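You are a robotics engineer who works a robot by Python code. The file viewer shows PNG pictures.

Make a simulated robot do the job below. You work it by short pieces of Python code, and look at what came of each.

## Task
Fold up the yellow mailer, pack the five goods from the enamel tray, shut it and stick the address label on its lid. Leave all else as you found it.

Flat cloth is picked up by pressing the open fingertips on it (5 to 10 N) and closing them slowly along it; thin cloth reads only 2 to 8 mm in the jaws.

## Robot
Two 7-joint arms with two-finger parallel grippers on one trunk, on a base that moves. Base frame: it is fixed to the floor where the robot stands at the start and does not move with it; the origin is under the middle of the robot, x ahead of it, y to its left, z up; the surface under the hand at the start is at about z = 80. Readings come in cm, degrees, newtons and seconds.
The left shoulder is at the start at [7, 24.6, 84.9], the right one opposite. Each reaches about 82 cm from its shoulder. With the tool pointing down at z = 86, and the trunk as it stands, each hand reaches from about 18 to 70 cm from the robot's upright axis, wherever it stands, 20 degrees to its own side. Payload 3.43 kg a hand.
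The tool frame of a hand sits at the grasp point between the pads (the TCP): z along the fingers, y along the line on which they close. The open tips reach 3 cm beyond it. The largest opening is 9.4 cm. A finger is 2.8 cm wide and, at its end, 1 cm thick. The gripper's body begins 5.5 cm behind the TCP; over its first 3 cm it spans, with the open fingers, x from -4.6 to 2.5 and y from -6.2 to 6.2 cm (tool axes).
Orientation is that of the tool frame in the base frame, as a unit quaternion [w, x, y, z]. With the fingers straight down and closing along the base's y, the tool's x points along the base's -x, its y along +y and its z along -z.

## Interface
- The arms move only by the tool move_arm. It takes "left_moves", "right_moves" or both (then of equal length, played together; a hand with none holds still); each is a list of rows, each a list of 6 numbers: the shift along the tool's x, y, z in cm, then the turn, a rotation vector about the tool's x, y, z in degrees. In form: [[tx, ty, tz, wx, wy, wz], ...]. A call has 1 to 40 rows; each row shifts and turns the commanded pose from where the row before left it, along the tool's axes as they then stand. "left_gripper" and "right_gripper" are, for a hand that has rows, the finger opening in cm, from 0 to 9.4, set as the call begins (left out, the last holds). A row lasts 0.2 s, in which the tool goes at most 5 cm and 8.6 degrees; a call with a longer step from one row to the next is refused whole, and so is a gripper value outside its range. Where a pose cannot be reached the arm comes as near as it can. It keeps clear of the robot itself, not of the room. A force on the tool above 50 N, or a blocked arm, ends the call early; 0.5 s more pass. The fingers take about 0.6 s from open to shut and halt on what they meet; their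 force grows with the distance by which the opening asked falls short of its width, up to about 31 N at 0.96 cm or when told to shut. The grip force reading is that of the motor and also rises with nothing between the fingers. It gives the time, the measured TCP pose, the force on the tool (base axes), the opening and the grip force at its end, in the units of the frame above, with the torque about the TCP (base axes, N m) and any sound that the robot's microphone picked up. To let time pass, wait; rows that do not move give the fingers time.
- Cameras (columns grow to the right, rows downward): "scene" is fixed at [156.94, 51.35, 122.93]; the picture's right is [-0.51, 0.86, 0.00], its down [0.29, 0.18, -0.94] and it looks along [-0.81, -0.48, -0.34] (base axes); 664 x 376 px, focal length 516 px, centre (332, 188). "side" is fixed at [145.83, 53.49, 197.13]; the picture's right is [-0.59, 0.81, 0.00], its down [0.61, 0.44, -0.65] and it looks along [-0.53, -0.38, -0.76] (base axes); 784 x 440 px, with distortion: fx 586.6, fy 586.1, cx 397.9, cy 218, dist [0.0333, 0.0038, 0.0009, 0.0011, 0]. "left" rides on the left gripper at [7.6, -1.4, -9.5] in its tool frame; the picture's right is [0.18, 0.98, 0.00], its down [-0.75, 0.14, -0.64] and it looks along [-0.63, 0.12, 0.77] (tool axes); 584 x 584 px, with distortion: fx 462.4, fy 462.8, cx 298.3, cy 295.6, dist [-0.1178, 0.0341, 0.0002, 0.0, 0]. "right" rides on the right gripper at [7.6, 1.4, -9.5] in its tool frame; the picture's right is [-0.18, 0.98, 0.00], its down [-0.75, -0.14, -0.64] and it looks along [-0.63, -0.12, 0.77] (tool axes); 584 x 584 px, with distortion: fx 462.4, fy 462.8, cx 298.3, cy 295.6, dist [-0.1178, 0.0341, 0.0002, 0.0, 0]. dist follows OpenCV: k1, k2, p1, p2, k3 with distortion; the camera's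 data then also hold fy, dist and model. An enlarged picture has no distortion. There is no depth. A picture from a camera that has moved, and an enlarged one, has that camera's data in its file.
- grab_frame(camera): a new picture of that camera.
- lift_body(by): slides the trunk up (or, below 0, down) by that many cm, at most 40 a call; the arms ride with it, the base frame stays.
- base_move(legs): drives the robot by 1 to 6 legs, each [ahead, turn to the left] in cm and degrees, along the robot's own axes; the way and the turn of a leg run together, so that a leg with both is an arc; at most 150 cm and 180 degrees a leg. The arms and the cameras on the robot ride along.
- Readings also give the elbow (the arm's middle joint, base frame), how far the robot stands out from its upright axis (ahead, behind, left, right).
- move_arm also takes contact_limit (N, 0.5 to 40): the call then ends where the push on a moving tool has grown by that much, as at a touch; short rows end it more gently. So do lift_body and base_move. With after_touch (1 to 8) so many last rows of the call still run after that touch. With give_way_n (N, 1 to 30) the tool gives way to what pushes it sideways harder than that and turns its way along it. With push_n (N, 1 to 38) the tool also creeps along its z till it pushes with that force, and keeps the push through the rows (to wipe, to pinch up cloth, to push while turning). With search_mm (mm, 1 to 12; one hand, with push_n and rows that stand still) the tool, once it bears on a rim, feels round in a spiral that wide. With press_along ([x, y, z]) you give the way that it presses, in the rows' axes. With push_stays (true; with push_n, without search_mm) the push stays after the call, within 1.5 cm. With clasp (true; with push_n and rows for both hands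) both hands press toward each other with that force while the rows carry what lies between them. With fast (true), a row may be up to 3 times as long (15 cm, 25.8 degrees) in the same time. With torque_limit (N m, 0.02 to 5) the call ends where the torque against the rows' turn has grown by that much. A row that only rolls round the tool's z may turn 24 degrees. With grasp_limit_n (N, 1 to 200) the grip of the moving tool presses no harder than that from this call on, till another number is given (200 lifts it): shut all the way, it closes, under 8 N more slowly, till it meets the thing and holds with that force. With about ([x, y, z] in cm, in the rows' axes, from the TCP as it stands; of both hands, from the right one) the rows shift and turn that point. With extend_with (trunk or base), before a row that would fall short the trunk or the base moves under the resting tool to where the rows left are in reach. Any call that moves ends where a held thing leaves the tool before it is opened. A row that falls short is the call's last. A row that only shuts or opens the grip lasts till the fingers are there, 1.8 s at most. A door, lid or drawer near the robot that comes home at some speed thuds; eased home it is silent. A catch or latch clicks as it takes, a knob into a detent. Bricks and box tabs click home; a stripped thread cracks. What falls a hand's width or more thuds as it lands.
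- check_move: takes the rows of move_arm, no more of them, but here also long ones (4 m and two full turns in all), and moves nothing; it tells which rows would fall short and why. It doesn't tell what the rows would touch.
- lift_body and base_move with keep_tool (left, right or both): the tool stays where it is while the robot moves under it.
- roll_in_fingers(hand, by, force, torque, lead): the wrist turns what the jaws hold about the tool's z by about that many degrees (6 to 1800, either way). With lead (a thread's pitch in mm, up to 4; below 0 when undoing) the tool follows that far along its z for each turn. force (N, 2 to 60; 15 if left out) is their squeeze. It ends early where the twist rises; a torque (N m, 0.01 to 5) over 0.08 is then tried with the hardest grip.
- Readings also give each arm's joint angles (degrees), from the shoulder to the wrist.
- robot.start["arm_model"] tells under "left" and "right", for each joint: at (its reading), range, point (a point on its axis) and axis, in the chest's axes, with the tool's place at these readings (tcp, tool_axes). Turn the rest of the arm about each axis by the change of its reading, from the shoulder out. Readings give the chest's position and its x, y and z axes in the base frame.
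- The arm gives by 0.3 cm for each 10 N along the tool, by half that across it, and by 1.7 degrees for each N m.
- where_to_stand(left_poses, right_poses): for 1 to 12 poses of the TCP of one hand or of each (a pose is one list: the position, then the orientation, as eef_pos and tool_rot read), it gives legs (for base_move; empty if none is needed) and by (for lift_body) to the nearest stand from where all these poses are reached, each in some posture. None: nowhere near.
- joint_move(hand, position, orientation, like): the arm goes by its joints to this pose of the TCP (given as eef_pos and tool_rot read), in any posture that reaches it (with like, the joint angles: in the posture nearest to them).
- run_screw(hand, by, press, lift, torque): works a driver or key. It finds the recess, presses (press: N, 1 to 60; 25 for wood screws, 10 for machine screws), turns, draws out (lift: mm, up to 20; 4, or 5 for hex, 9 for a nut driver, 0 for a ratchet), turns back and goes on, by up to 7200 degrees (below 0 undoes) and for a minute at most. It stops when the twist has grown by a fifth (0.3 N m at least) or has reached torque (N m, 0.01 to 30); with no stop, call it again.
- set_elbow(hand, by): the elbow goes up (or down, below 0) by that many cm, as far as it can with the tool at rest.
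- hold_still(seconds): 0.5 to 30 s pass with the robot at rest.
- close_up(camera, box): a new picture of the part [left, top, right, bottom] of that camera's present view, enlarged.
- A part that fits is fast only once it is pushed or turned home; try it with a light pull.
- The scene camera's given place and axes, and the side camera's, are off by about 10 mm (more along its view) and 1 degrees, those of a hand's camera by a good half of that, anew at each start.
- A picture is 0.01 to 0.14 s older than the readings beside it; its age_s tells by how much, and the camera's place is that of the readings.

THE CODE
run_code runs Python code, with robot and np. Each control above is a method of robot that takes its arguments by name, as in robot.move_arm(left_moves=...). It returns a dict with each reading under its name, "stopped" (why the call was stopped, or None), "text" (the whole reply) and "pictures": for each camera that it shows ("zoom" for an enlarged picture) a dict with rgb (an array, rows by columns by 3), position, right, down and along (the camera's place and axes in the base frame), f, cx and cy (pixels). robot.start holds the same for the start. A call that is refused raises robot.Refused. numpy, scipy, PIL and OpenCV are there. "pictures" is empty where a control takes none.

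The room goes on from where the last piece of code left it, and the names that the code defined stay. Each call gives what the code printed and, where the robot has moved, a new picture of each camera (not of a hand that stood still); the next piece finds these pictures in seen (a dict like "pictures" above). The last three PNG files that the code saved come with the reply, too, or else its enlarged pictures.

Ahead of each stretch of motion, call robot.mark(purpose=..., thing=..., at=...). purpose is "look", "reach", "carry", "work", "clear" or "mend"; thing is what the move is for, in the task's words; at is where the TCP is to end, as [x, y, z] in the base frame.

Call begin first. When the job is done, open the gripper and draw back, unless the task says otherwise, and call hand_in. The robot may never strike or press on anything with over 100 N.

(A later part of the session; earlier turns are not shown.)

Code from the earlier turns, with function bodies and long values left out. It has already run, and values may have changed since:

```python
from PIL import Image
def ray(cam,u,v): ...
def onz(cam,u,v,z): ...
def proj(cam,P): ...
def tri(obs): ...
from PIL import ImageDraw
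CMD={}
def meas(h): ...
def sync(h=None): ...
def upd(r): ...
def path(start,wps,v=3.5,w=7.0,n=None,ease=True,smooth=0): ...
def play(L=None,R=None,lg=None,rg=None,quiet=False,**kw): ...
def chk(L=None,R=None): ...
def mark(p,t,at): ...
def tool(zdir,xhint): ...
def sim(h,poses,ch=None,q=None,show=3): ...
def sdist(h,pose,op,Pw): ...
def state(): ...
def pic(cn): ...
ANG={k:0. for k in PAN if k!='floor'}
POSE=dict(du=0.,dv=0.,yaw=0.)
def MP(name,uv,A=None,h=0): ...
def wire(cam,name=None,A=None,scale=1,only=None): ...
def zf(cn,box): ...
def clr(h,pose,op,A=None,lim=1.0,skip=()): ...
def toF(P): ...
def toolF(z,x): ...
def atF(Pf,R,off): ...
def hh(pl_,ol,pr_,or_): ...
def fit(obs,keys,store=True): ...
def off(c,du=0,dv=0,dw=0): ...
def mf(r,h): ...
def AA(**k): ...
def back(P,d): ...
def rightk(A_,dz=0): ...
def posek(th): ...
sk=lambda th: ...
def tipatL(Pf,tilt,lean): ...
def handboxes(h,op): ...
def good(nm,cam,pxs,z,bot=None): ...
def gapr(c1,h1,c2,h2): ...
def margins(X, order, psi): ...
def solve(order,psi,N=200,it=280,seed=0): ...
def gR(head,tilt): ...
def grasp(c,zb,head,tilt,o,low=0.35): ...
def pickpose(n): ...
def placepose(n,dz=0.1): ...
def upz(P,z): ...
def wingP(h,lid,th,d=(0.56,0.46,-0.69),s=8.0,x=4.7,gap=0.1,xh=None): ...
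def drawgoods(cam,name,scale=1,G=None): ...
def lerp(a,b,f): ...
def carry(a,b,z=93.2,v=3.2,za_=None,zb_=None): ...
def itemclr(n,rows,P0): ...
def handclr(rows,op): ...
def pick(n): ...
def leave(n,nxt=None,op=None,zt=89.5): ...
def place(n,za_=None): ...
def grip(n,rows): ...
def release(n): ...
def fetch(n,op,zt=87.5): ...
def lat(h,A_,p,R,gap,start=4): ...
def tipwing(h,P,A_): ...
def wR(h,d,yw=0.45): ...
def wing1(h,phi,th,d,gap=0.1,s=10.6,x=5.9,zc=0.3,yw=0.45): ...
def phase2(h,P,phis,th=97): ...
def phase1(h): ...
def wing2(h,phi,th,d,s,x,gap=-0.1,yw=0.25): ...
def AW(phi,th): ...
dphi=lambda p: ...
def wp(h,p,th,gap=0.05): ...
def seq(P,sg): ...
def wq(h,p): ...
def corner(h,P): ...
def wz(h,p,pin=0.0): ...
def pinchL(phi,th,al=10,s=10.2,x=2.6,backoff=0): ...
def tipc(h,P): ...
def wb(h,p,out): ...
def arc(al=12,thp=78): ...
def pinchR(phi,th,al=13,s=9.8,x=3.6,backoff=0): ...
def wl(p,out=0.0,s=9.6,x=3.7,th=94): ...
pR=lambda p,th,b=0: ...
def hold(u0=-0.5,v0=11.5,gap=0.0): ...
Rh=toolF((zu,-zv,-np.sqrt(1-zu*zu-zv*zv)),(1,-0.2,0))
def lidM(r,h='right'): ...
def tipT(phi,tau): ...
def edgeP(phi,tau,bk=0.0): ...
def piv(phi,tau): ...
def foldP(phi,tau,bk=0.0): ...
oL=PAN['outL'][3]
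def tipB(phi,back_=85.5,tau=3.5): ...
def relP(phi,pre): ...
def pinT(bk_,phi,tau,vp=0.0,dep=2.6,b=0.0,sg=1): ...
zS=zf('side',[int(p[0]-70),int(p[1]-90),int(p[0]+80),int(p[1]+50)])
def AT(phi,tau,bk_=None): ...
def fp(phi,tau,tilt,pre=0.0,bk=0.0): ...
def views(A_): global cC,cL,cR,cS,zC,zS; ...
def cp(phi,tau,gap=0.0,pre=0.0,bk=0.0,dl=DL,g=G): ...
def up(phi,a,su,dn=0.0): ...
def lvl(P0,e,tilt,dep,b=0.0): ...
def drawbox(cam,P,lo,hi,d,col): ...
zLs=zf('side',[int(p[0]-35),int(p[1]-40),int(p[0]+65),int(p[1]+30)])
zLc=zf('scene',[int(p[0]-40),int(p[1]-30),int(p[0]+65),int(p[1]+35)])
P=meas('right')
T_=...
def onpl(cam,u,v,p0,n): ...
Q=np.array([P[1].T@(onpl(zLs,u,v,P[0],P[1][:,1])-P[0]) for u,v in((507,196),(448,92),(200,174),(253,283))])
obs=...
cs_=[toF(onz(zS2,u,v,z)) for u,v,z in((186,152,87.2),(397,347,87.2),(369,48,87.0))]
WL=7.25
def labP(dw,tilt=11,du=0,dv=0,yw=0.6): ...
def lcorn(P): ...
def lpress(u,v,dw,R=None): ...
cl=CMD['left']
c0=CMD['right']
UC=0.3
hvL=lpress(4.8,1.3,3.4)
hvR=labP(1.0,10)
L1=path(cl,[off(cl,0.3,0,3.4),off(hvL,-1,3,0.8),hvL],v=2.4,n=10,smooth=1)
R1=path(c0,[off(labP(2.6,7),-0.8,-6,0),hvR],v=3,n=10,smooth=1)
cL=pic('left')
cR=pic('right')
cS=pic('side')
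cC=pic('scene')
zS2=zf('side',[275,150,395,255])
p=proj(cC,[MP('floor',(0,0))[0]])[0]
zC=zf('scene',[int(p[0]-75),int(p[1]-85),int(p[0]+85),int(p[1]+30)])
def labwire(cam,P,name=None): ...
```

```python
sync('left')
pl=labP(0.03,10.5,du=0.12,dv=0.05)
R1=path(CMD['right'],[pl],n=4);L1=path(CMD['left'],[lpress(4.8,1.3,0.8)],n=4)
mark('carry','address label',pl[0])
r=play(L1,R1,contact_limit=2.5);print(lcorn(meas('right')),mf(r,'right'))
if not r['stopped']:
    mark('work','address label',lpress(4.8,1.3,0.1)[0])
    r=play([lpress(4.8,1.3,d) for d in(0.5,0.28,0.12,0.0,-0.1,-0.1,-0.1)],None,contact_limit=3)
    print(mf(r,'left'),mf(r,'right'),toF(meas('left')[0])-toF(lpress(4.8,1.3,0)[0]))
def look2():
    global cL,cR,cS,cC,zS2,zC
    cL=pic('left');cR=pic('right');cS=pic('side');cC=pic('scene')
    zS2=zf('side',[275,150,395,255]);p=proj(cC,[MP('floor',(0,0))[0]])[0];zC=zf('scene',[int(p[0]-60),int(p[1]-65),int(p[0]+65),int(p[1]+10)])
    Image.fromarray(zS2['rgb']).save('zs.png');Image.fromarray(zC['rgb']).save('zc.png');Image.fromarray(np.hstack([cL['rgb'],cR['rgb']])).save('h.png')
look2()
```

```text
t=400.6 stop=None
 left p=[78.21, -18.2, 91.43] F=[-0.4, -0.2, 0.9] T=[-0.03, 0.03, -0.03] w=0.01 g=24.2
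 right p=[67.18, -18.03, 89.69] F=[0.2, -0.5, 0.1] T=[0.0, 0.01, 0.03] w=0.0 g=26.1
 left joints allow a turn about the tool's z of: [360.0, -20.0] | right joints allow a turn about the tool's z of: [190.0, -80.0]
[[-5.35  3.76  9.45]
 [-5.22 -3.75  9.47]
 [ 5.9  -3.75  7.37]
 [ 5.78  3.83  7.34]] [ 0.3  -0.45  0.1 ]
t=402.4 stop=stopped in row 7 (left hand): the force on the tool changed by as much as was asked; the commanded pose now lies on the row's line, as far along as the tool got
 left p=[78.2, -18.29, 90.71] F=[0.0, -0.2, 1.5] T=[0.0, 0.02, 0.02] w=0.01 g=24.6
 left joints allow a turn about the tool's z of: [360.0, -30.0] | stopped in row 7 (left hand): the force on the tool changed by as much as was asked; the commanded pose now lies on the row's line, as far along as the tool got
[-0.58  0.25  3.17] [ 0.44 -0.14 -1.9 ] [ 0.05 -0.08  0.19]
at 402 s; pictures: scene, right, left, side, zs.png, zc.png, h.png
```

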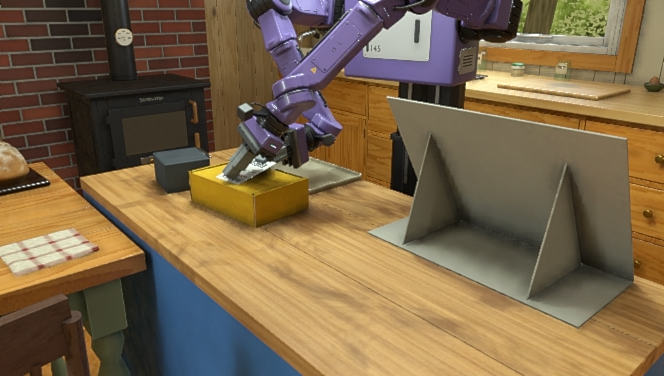

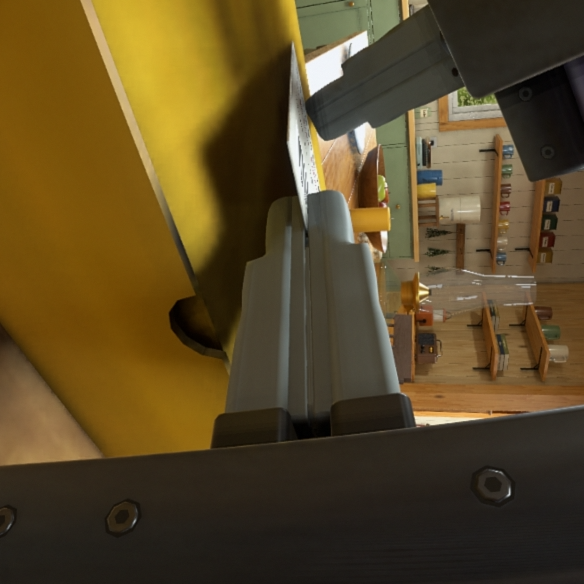

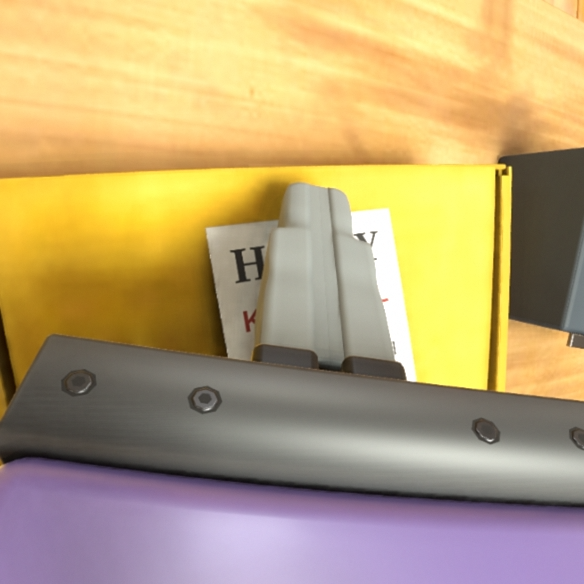

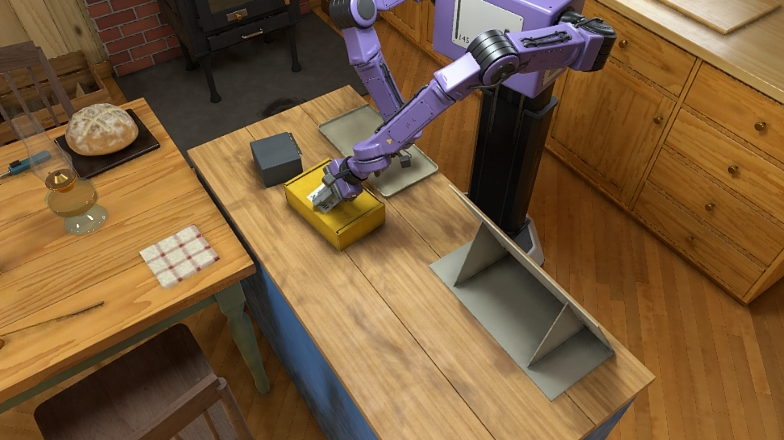

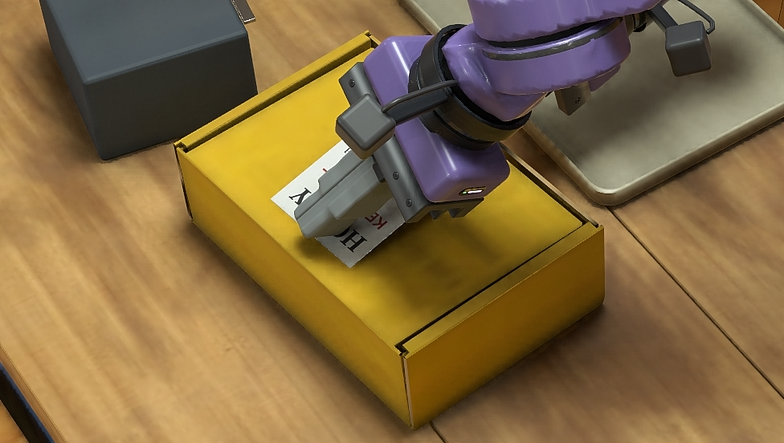

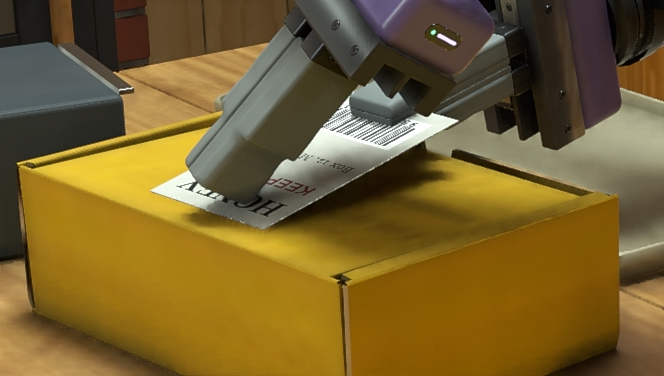

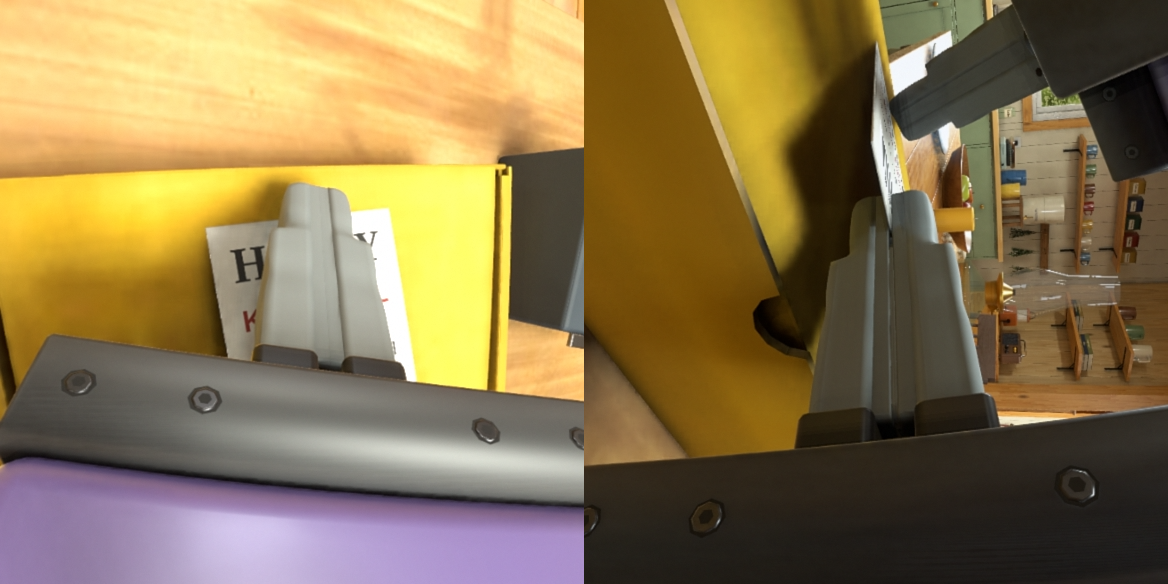

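```python
pl=CMD['right']
mark('clear','address label',back(pl,4.5)[0])
r=play([lpress(4.8,1.3,d) for d in(-0.05,-0.2,-0.25)],[pl]*3,rg=0.8,grasp_limit_n=200,quiet=True)
print(mf(r,'left'),mf(r,'right'),toF(meas('left')[0])-toF(lpress(4.8,1.3,0)[0]),r['stopped'],r['text'].split('\n')[-3:])
cR0=pic('right')
Rw=[back(pl,d) for d in(0.4,1.2,2.2,3.4,4.5,5.0)]
r=play([lpress(4.8,1.3,d) for d in(-0.25,-0.27,-0.3,-0.38,-0.42,-0.42)],Rw)
print(mf(r,'left'),mf(r,'right'),toF(meas('left')[0])-toF(lpress(4.8,1.3,0)[0]))
look2();Image.fromarray(np.hstack([cR0['rgb'],cR['rgb']])).save('h.png')
```

```text
[-0.35 -1.81  7.  ] [ 0.18  0.14 -0.8 ] [-0.12 -0.05 -0.01] None ['stands out: [68.3, 27.2, 31.3, 31.0]', 'chest position: [14.97, -3.95, 119.58]', 'chest axes: [[0.9956, -0.0939, 0.0006], [0.0939, 0.9956, 0.0002], [-0.0006, -0.0001, 1.0]]']
t=405.4 stop=None
 left p=[78.19, -18.15, 90.4] F=[-0.6, -0.8, 7.3] T=[-0.03, -0.01, 0.02] w=0.01 g=24.6
 right p=[62.33, -17.14, 90.44] F=[-0.3, 0.2, 0.2] T=[0.01, 0.0, 0.01] w=0.78 g=0.0
 left joints allow a turn about the tool's z of: [360.0, -30.0] | right joints allow a turn about the tool's z of: [190.0, -60.0]
[-0.43 -0.9   7.3 ] [-0.33  0.14  0.2 ] [ 0.01  0.05 -0.12]
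at 405 s; pictures: scene, right, left, side, zs.png, zc.png, h.png
```

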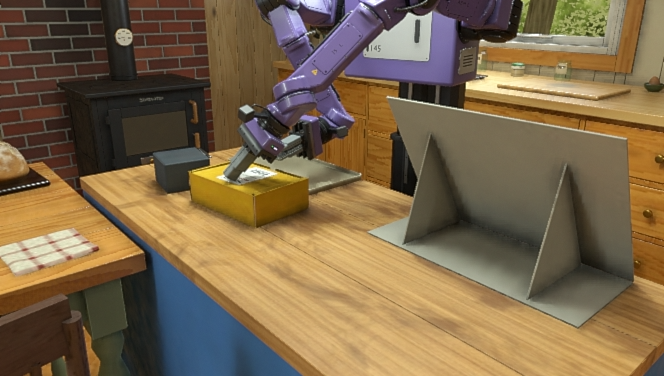

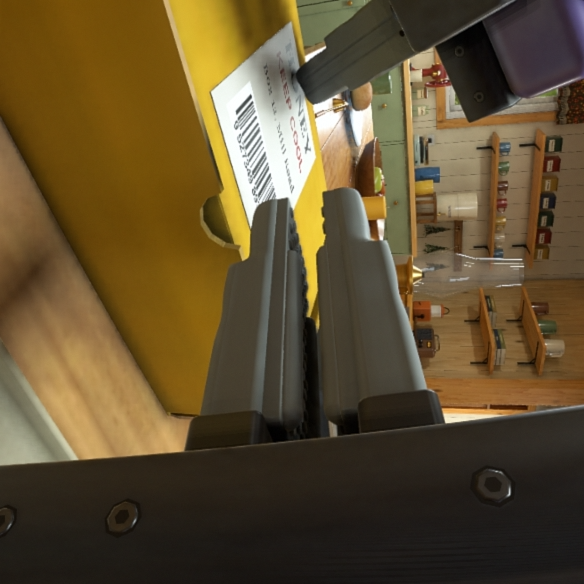

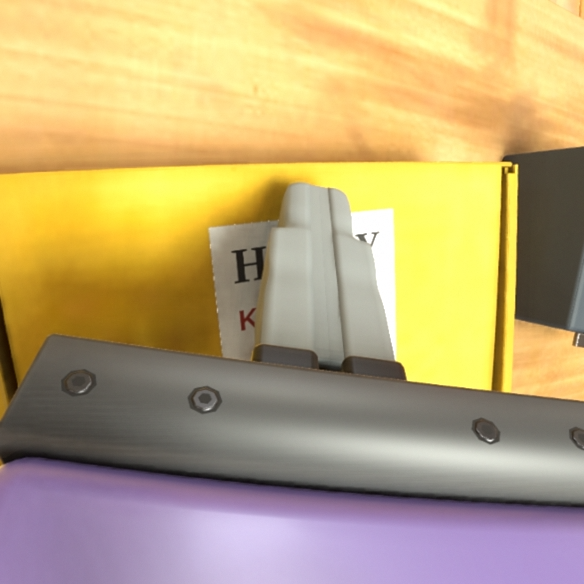

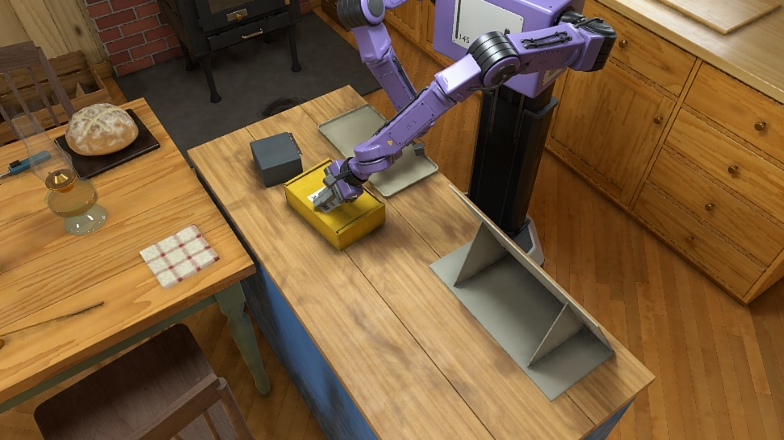

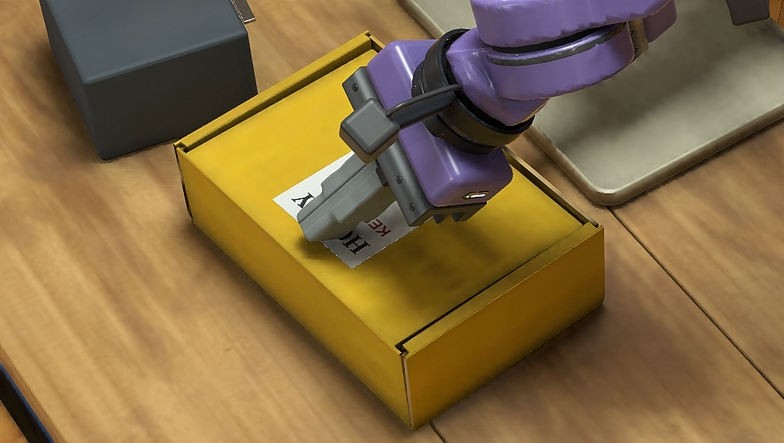

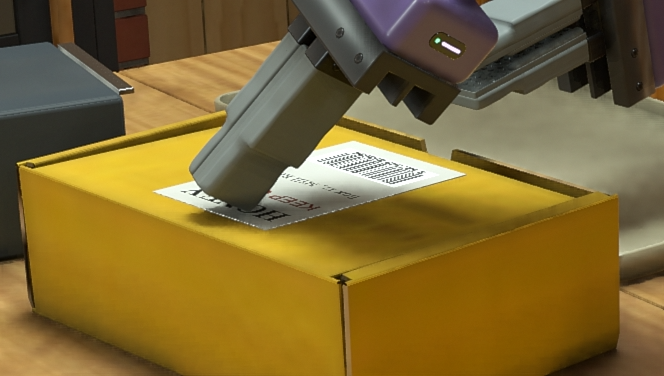

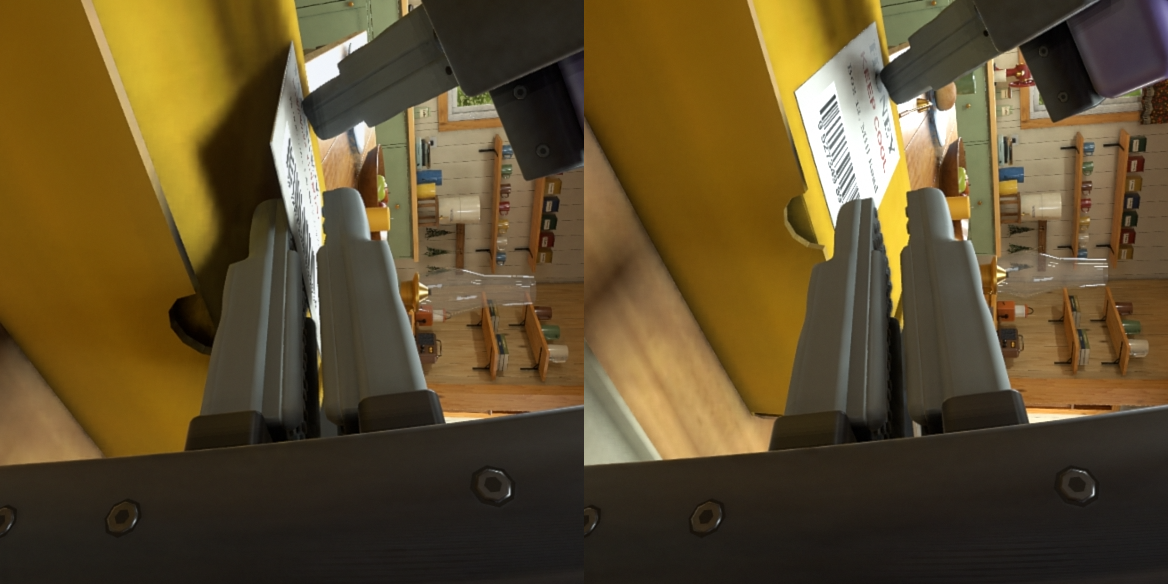

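```python
Rend=(np.array([50.,-35.,102.]),tool(np.array([0.62,-0.12,-0.78]),np.array([0.15,1,0])))
c0=CMD['right'];R1=path(c0,[off(c0,-2.5,-2,2),Rend],v=3.5,w=7,smooth=1)
L1=path(CMD['left'],[lpress(4.6,1.2,0.7),lpress(0.6,0.2,0.7),lpress(0.3,0,0.2)],v=1.2,n=len(R1),smooth=1)
print([hh(a,0,b,5) for a,b in zip(L1,R1)],chk(L1,R1))
mark('work','address label',lpress(0.3,0,0)[0])
r=play(L1,R1,rg=6)
def dab(u,v,deep,N):
    r=play([lpress(u,v,d) for d in np.arange(-0.05,-deep-0.01,-0.15)],None,contact_limit=N,quiet=True)
    print((u,v),r['stopped'],mf(r,'left'),r['left_ft_force'],toF(meas('left')[0])-toF(lpress(u,v,0)[0]),[l for l in r['text'].split('\n') if 'sound' in l or 'heard' in l]);return r
r=dab(0.3,0,1.1,8)
look2()
```

```text
[('fp0', 6.1), ('fp0', 7.0), ('fp0', 8.1), ('fp0', 9.6), ('fp0', 11.6), ('fp0', 13.8), ('cam', 15.7), ('cam', 17.4), ('cam', 18.9)] right hand would fall short: row 5, 6, 7, 8, 9 (row 5: joint 4 at its end (1 is at the shoulder); short by 1.9 cm and 4.0 degrees; the last pose is in reach with the trunk moved by -20.0 cm; with extend_with the robot looks for a place from which the rows are in reach)
  ! left off by [2.25 0.23 0.47] 0.2 deg
  ! right off by [ 5.84  9.97 -5.59] 24.0 deg
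t=407.5 stop=None
 left p=[75.75, -18.35, 91.19] F=[1.0, -0.4, 0.1] T=[0.02, -0.01, -0.01] w=0.01 g=24.2
 right p=[55.84, -25.03, 96.41] F=[-0.7, 0.2, -0.3] T=[-0.02, -0.02, 0.02] w=5.97 g=0.0
 right hand out of reach, approached as far as the arm can: row 5 (row 5: joint 4 at its end (1 is at the shoulder); short by 2.0 cm and 4.0 degrees) | left joints allow a turn about the tool's z of: [360.0, -40.0] | right joints allow a turn about the tool's z of: [200.0, -90.0]
  ! left off by [2.26 0.28 0.81] 0.1 deg
(0.3, 0) None [-0.23 -0.86  6.5 ] [-0.4, -0.8, 6.5] [ 2.16  0.72 -0.29] []
at 409 s; pictures: scene, right, left, side, zs.png, zc.png, h.png
```

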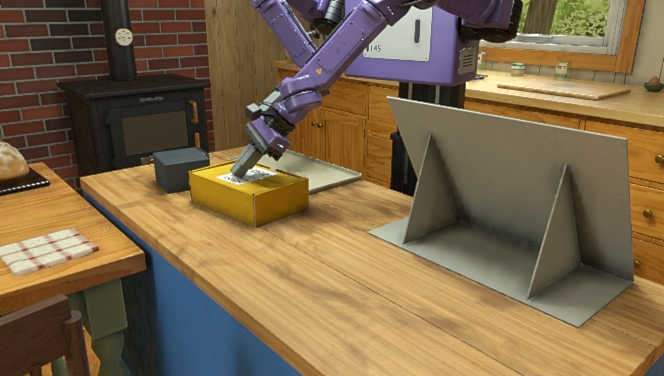

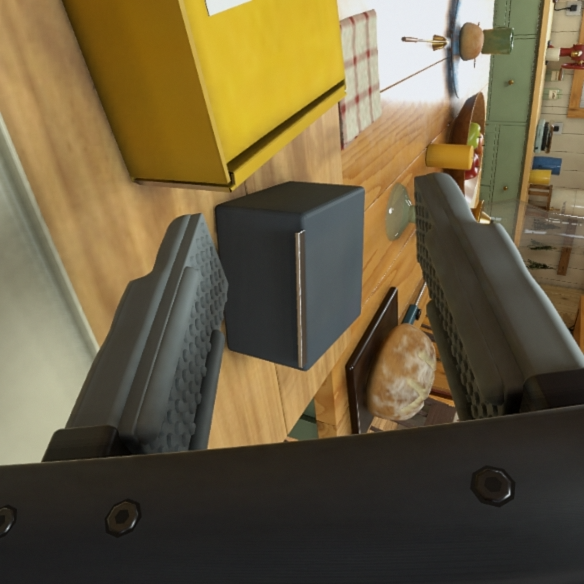

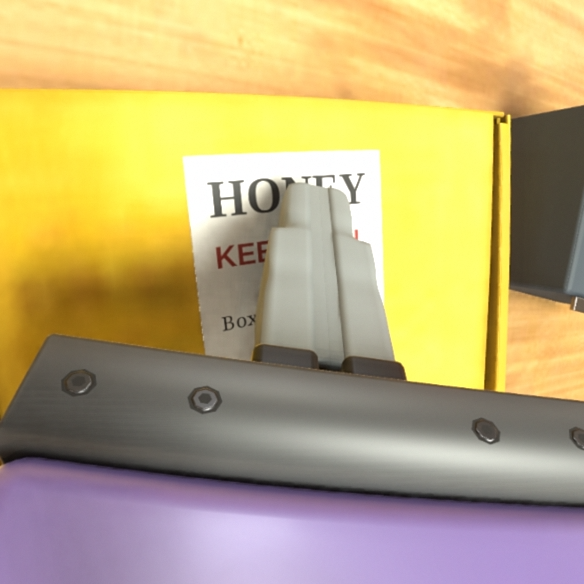

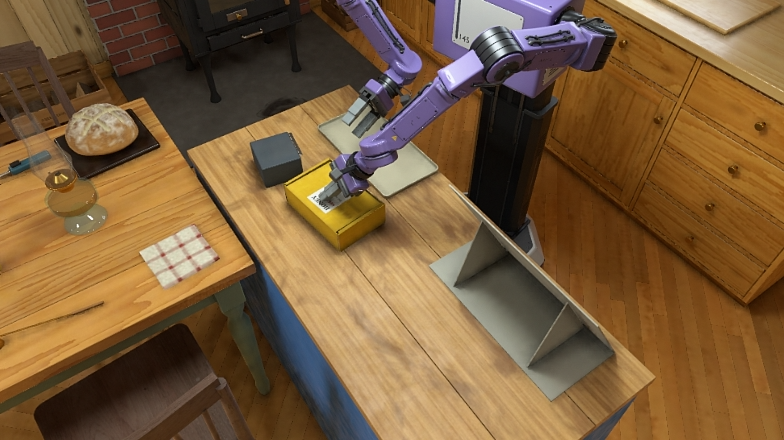

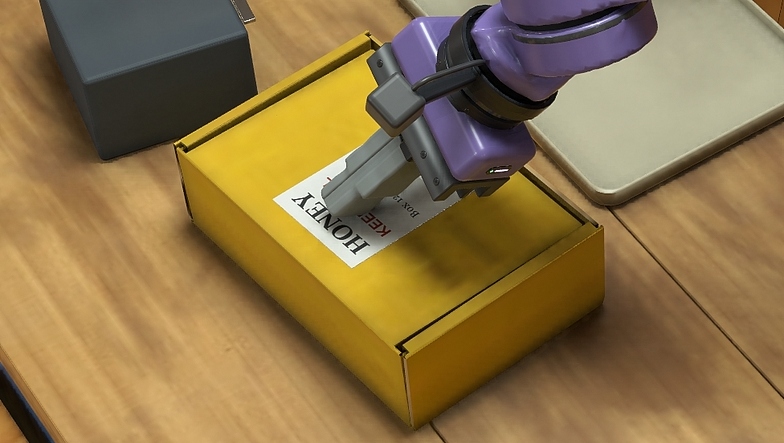

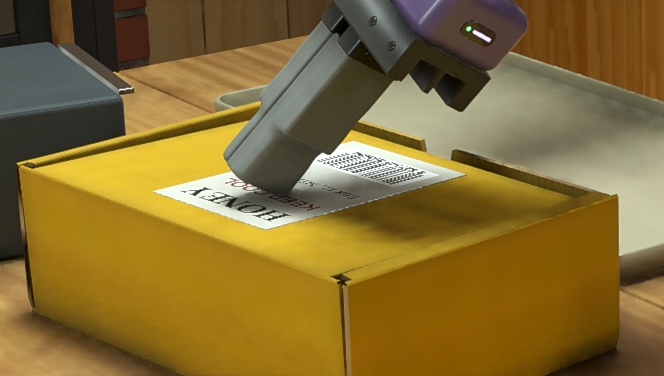

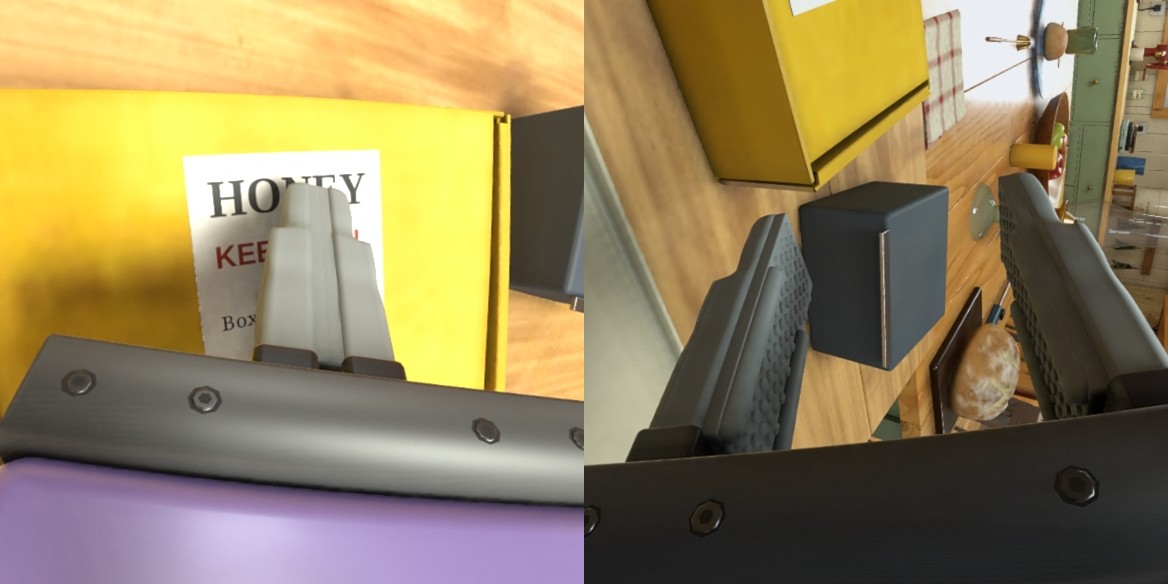

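```python
sync('right');CMD['left']=(CMD['left'][0]+np.array([2.25,0.23,0.47]),CMD['left'][1])
def hop(u0,v0,u,v):
    mark('work','address label',lpress(u,v,0)[0])
    ps=path(CMD['left'],[lpress(u0-0.3,v0,0.5),lpress(u+0.3,v,0.5),lpress(u,v,0.05)],v=1.3,smooth=1)
    r=play(ps,None,quiet=True);print(toF(meas('left')[0])-toF(ps[-1][0]),clr('left',lpress(u,v,-0.6),0,AA(),1.5,skip=('lid',)),hh(ps[-1],0,meas('right'),6))
def dab(u,v,a,b,N):
    r=play([lpress(u,v,d) for d in np.arange(a,b-0.01,-0.15)]+[lpress(u,v,b)],None,contact_limit=N,quiet=True)
    print((u,v),r['stopped'],mf(r,'left'),r['left_ft_force'],toF(meas('left')[0])-toF(lpress(u,v,0)[0]),[l for l in r['text'].split('\n') if 'sound' in l or 'heard' in l]);return r
hop(2.5,0.7,-0.6,0);r=dab(-0.6,0,-0.15,-1.05,8)
look2()
```

```text
[-0.13  0.1  -0.09] {} ('fp0', 7.9)
(-0.6, 0) stopped in row 7 (left hand): the force on the tool changed by as much as was asked; the commanded pose now lies on the row's line, as far along as the tool got [-0.04 -0.31  1.7 ] [-0.1, -0.3, 1.7] [-0.17 -0.07 -0.35] []
at 413 s; pictures: scene, left, side, zs.png, zc.png, h.png
```

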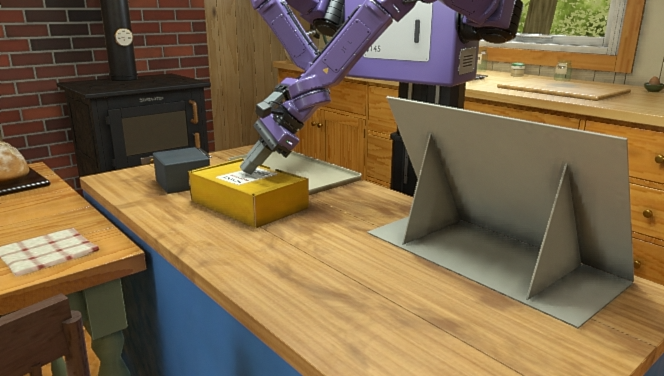

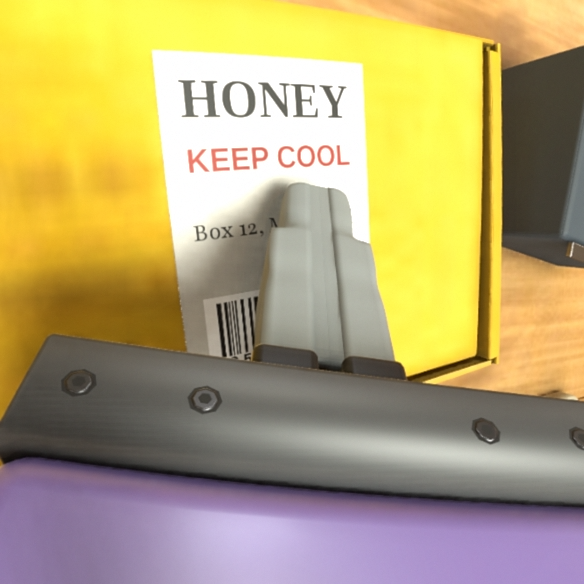

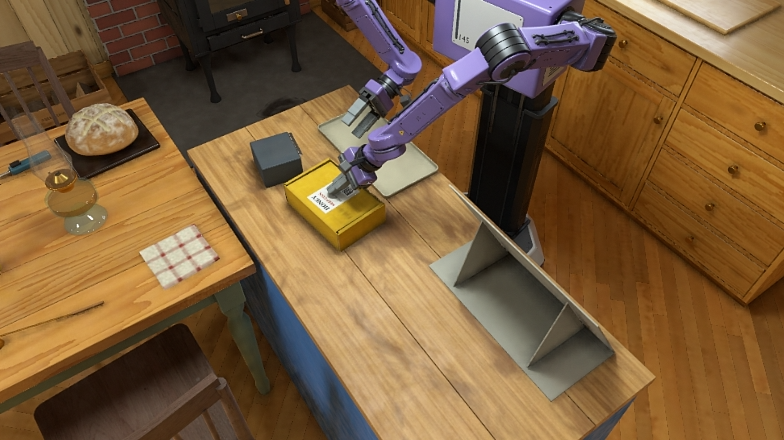

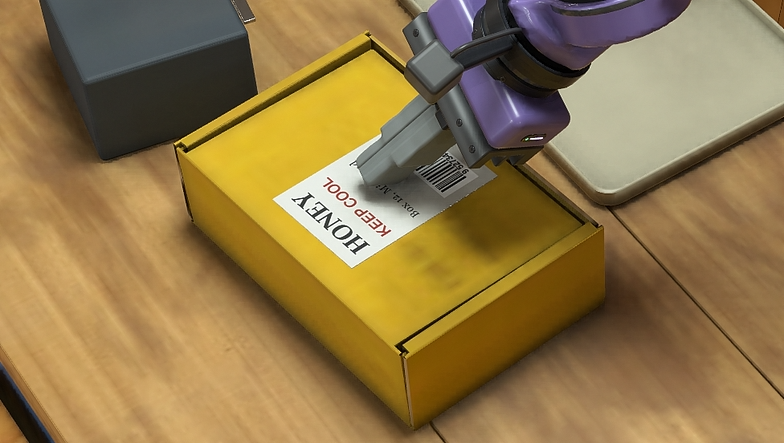

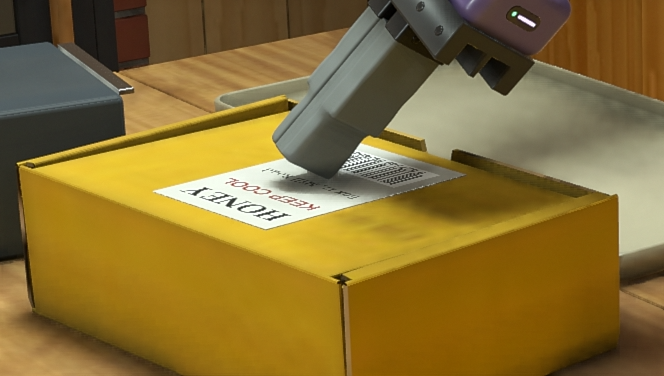

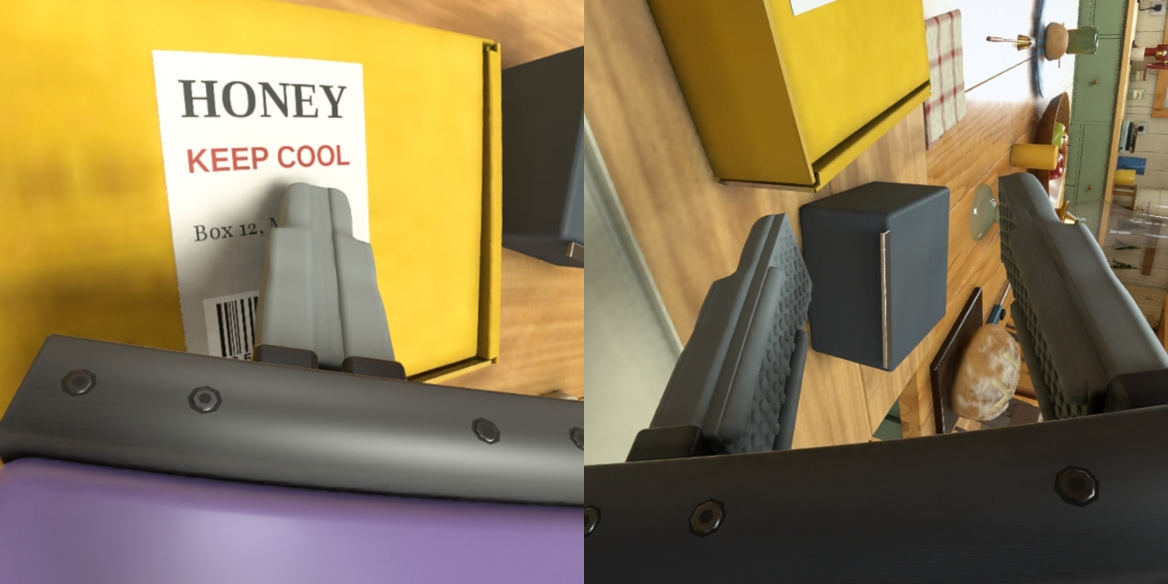

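```python
z0=zS2;cS0=cS
c0=CMD['left']
mark('work','address label',off(c0,-3.6,0,-0.3)[0])
ps=[off(c0,-a,0,-0.1-0.045*a) for a in(0.05,0.3,0.6,0.85,0.85,0.85)]
r=play(ps,None);print(mf(r,'left'),toF(meas('left')[0])-toF(c0[0]))
look2()
def labpix(z):
    g=z['rgb'].astype(float);m=(g[...,2]>120)&(g[...,0]>140)&(np.abs(g[...,0]-g[...,2])<30);m[:170]=0;m[290:]=0;m[:,:255]=0;m[:,372:]=0
    ys,xs=np.nonzero(m);return xs.min(),ys.max(),xs[ys==ys.max()].mean()
print(labpix(z0),labpix(zS2))
Image.fromarray(np.hstack([z0['rgb'][120:400,170:520],zS2['rgb'][120:400,170:520]])).resize((1400,560),Image.BICUBIC).save('zs.png')
```

```text
! left off by [0.33 0.08 0.22] 0.3 deg
t=414.1 stop=None
 left p=[71.94, -18.18, 90.25] F=[3.8, -0.2, 5.8] T=[-0.08, -0.11, 0.03] w=0.01 g=23.9
 left joints allow a turn about the tool's z of: [230.0, -170.0]
[ 3.19 -0.39  6.25] [-0.54  0.15  0.08]
(np.int64(274), np.int64(266), np.float64(352.0)) (np.int64(280), np.int64(263), np.float64(357.0))
at 414 s; pictures: scene, left, side, zc.png, h.png, zs.png
```

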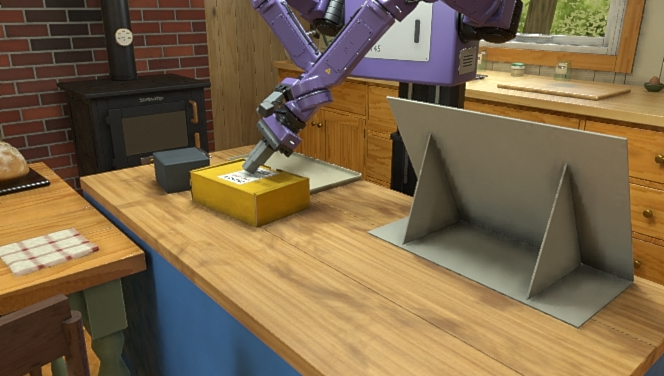

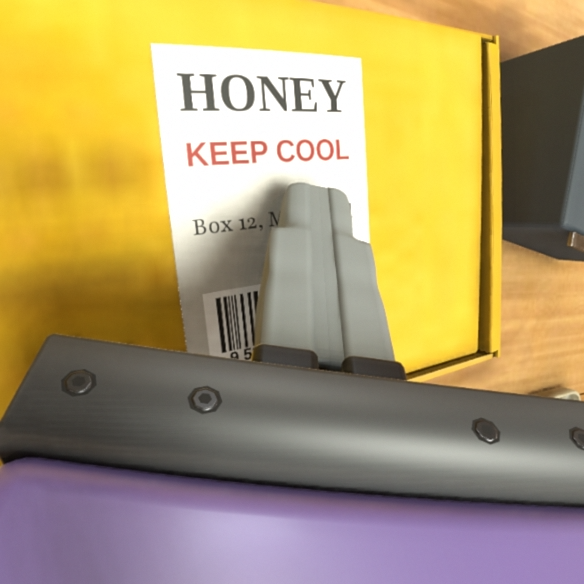

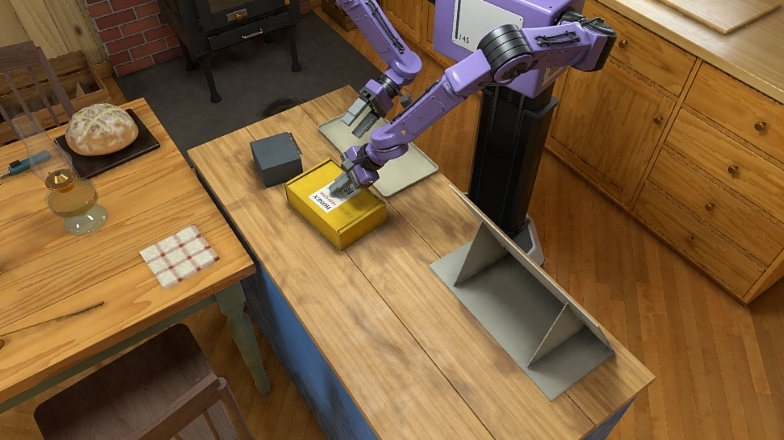

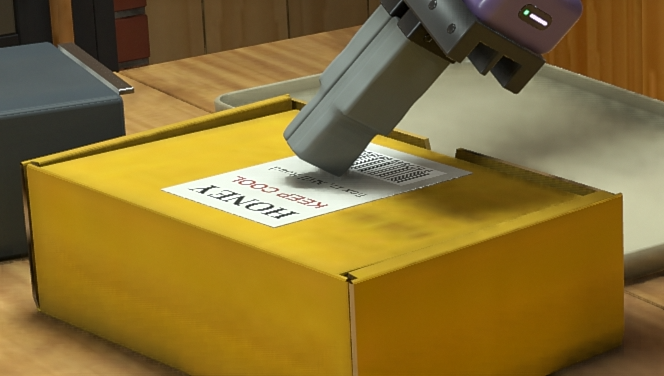

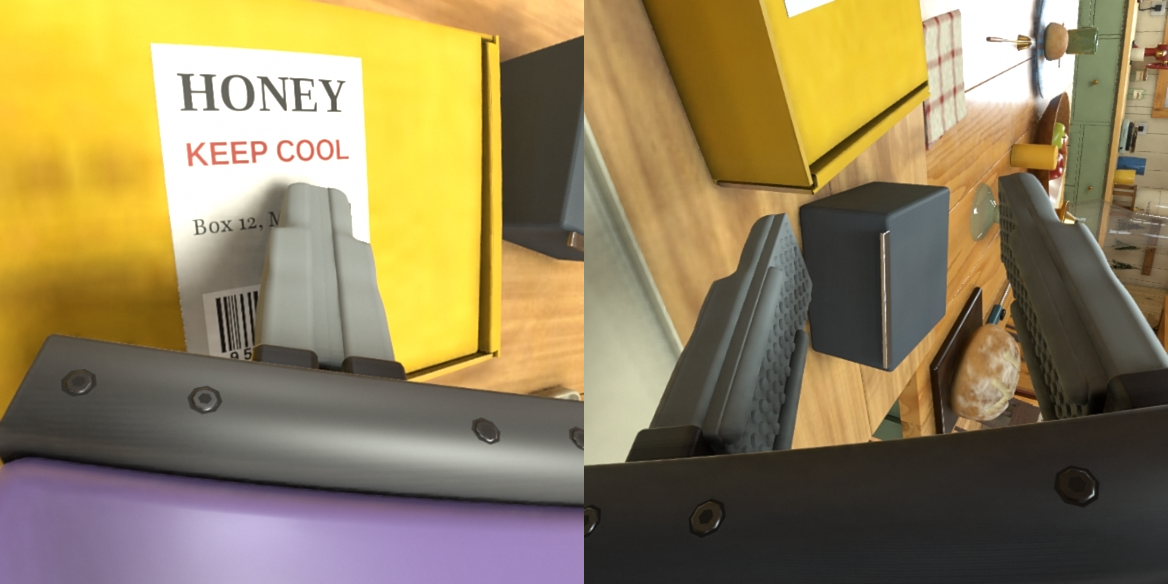

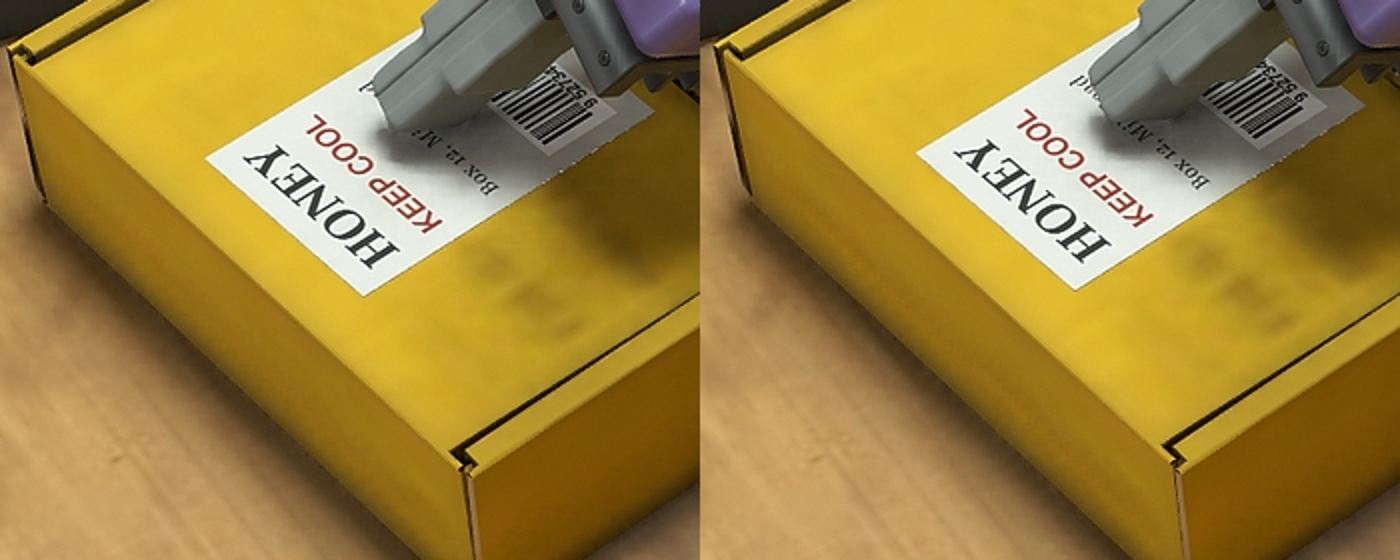

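```python
POSE['du']-=0.25
def fixL(): 
    pass
ps=path(CMD['left'],[lpress(-1.0,0.1,0.4),lpress(-3.6,0.3,0.3),lpress(-3.9,0.3,-0.25)],v=1.2,smooth=1)
print(clr('left',lpress(-3.9,0.3,-0.65),0,AA(),1.5,skip=('lid','tuck')),hh(ps[-1],0,meas('right'),6),chk(ps,None))
mark('work','address label',lpress(-3.9,0.3,-0.5)[0])
r=play(ps,None,quiet=True);print(toF(meas('left')[0])-toF(ps[-1][0]))
r=dab(-3.9,0.3,-0.4,-1.15,7)
look2()
```

```text
{} ('cam', 6.8) every row is in reach
[ 0.09  0.14 -0.09]
(-3.9, 0.3) stopped in row 6 (left hand): the force on the tool changed by as much as was asked; the commanded pose now lies on the row's line, as far along as the tool got [-0.17 -1.16  1.2 ] [-0.4, -1.1, 1.2] [ 0.    0.26 -0.44] []
at 417 s; pictures: scene, left, side, zs.png, zc.png, h.png
```

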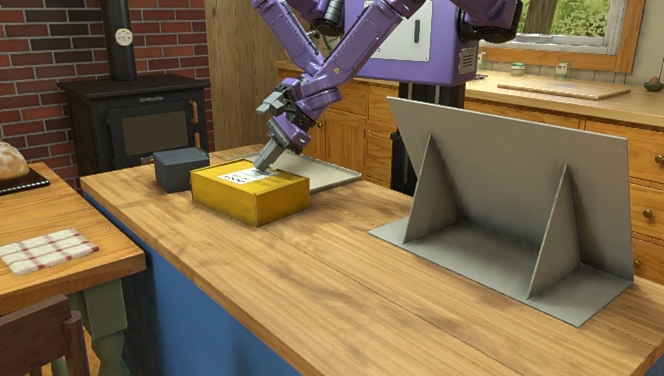

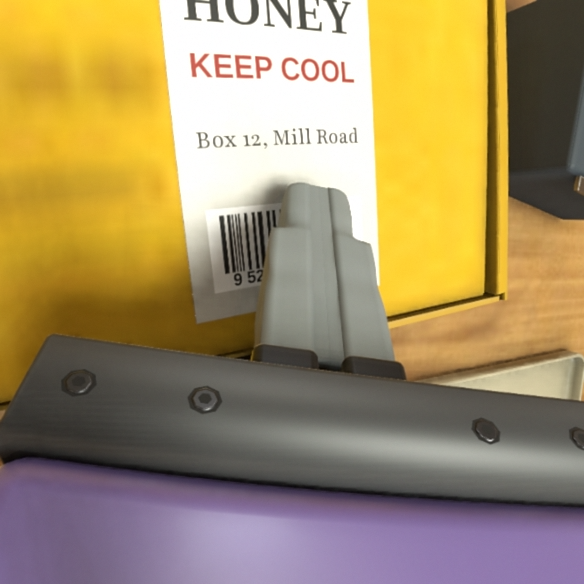

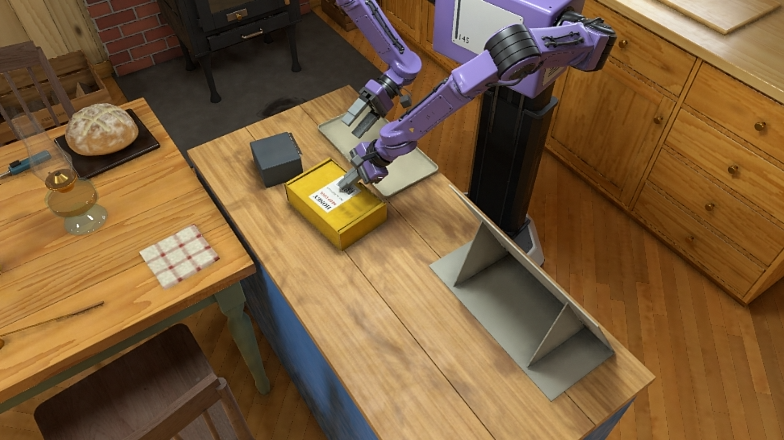

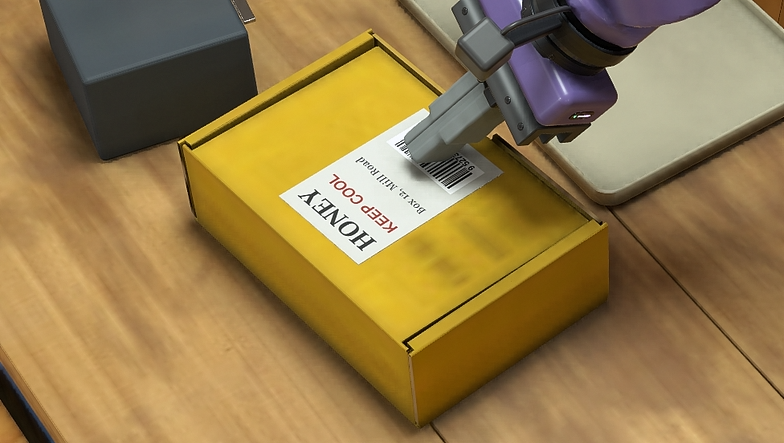

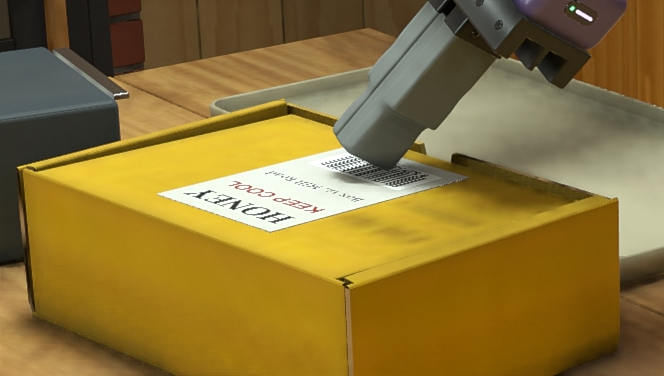

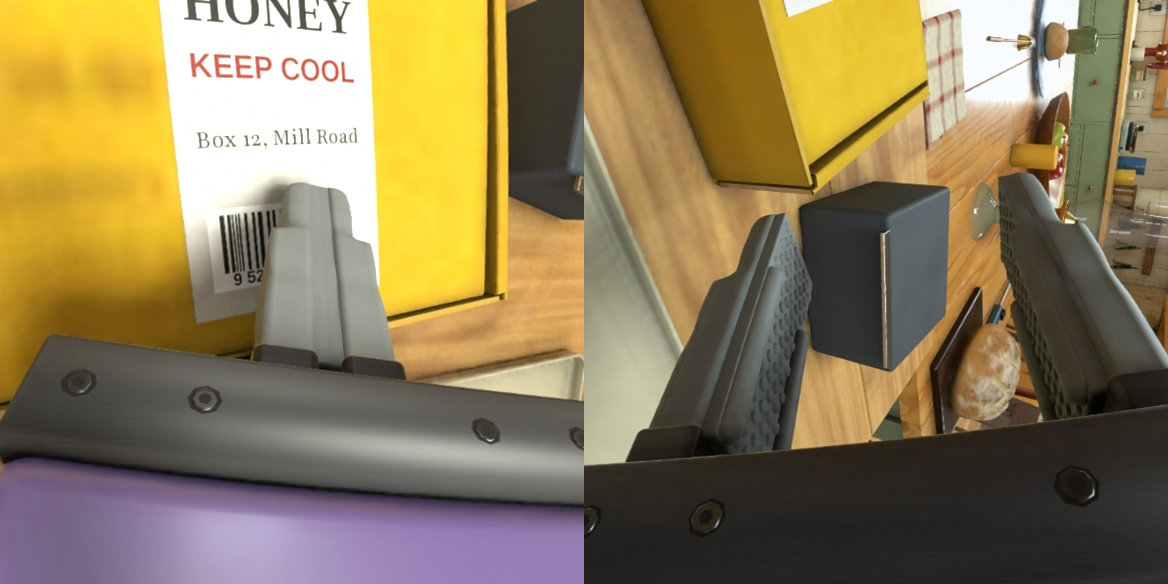

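```python
c0=CMD['left']
p1=off(c0,-0.4,0.3,2.5);p2=off(c0,-5,4.5,14)
La=path(c0,[p1],n=2,ease=False);Lb=path(p1,[p2],v=3.2,ease=False)
sim('left',La+Lb);t=chk(La+Lb,None);print(t,[hh(a,6,meas('right'),6) for a in Lb])
assert 'every row' in t
mark('clear','address label',p2[0])
r=play(La,None,quiet=True);r=play(Lb,None,lg=6)
r=upd(robot.hold_still(seconds=2));state()
look2()
c=[toF(onz(zS2,u,v,z)) for u,v,z in((280,195,87.15),(358,264,87.15))];print(c)
```

```text
2 [124.  -4.  33.  97.  33.   6. 144.] err 0.00 stand 13.9 elb [-36.  19.  54.] wr [-22.   2.  29.] d 45.9
5 [140.  -0.  33. 109.  37.   1. 147.] err 0.00 stand 13.6 elb [-41.  21.  60.] wr [-24.   4.  36.] d 41.3
6 [145.   1.  32. 112.  39.  -1. 149.] err 0.00 stand 13.0 elb [-43.  21.  62.] wr [-25.   5.  38.] d 40.0
every row is in reach [('fp0', 7.0), ('fp0', 7.3), ('fp0', 7.7), ('fp0', 8.3), ('cam', 9.4)]
t=419.9 stop=None
 left p=[65.57, -11.79, 103.97] F=[-0.3, 0.1, -0.8] T=[0.03, 0.01, 0.01] w=6.05 g=0.1
 left joints allow a turn about the tool's z of: [360.0, -60.0]
left [145.   0.  32. 111.  42.  -2. 146.] tcp [-16.27  -3.66  23.98] elb [-43.  21.  62.] wr [-25.   5.  38.] stand 12.9 chest z 119.63
right [124.  20.  26. 144. -14. 102.  28.] tcp [-24.07 -18.31  16.25] elb [-34. -35.  53.] wr [-41. -17.  25.] stand 31.2 chest z 119.63
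[array([ 5.51, -3.75,  7.15]), array([5.46, 3.77, 7.15])]
at 422 s; pictures: scene, left, side, zs.png, zc.png, h.png
```

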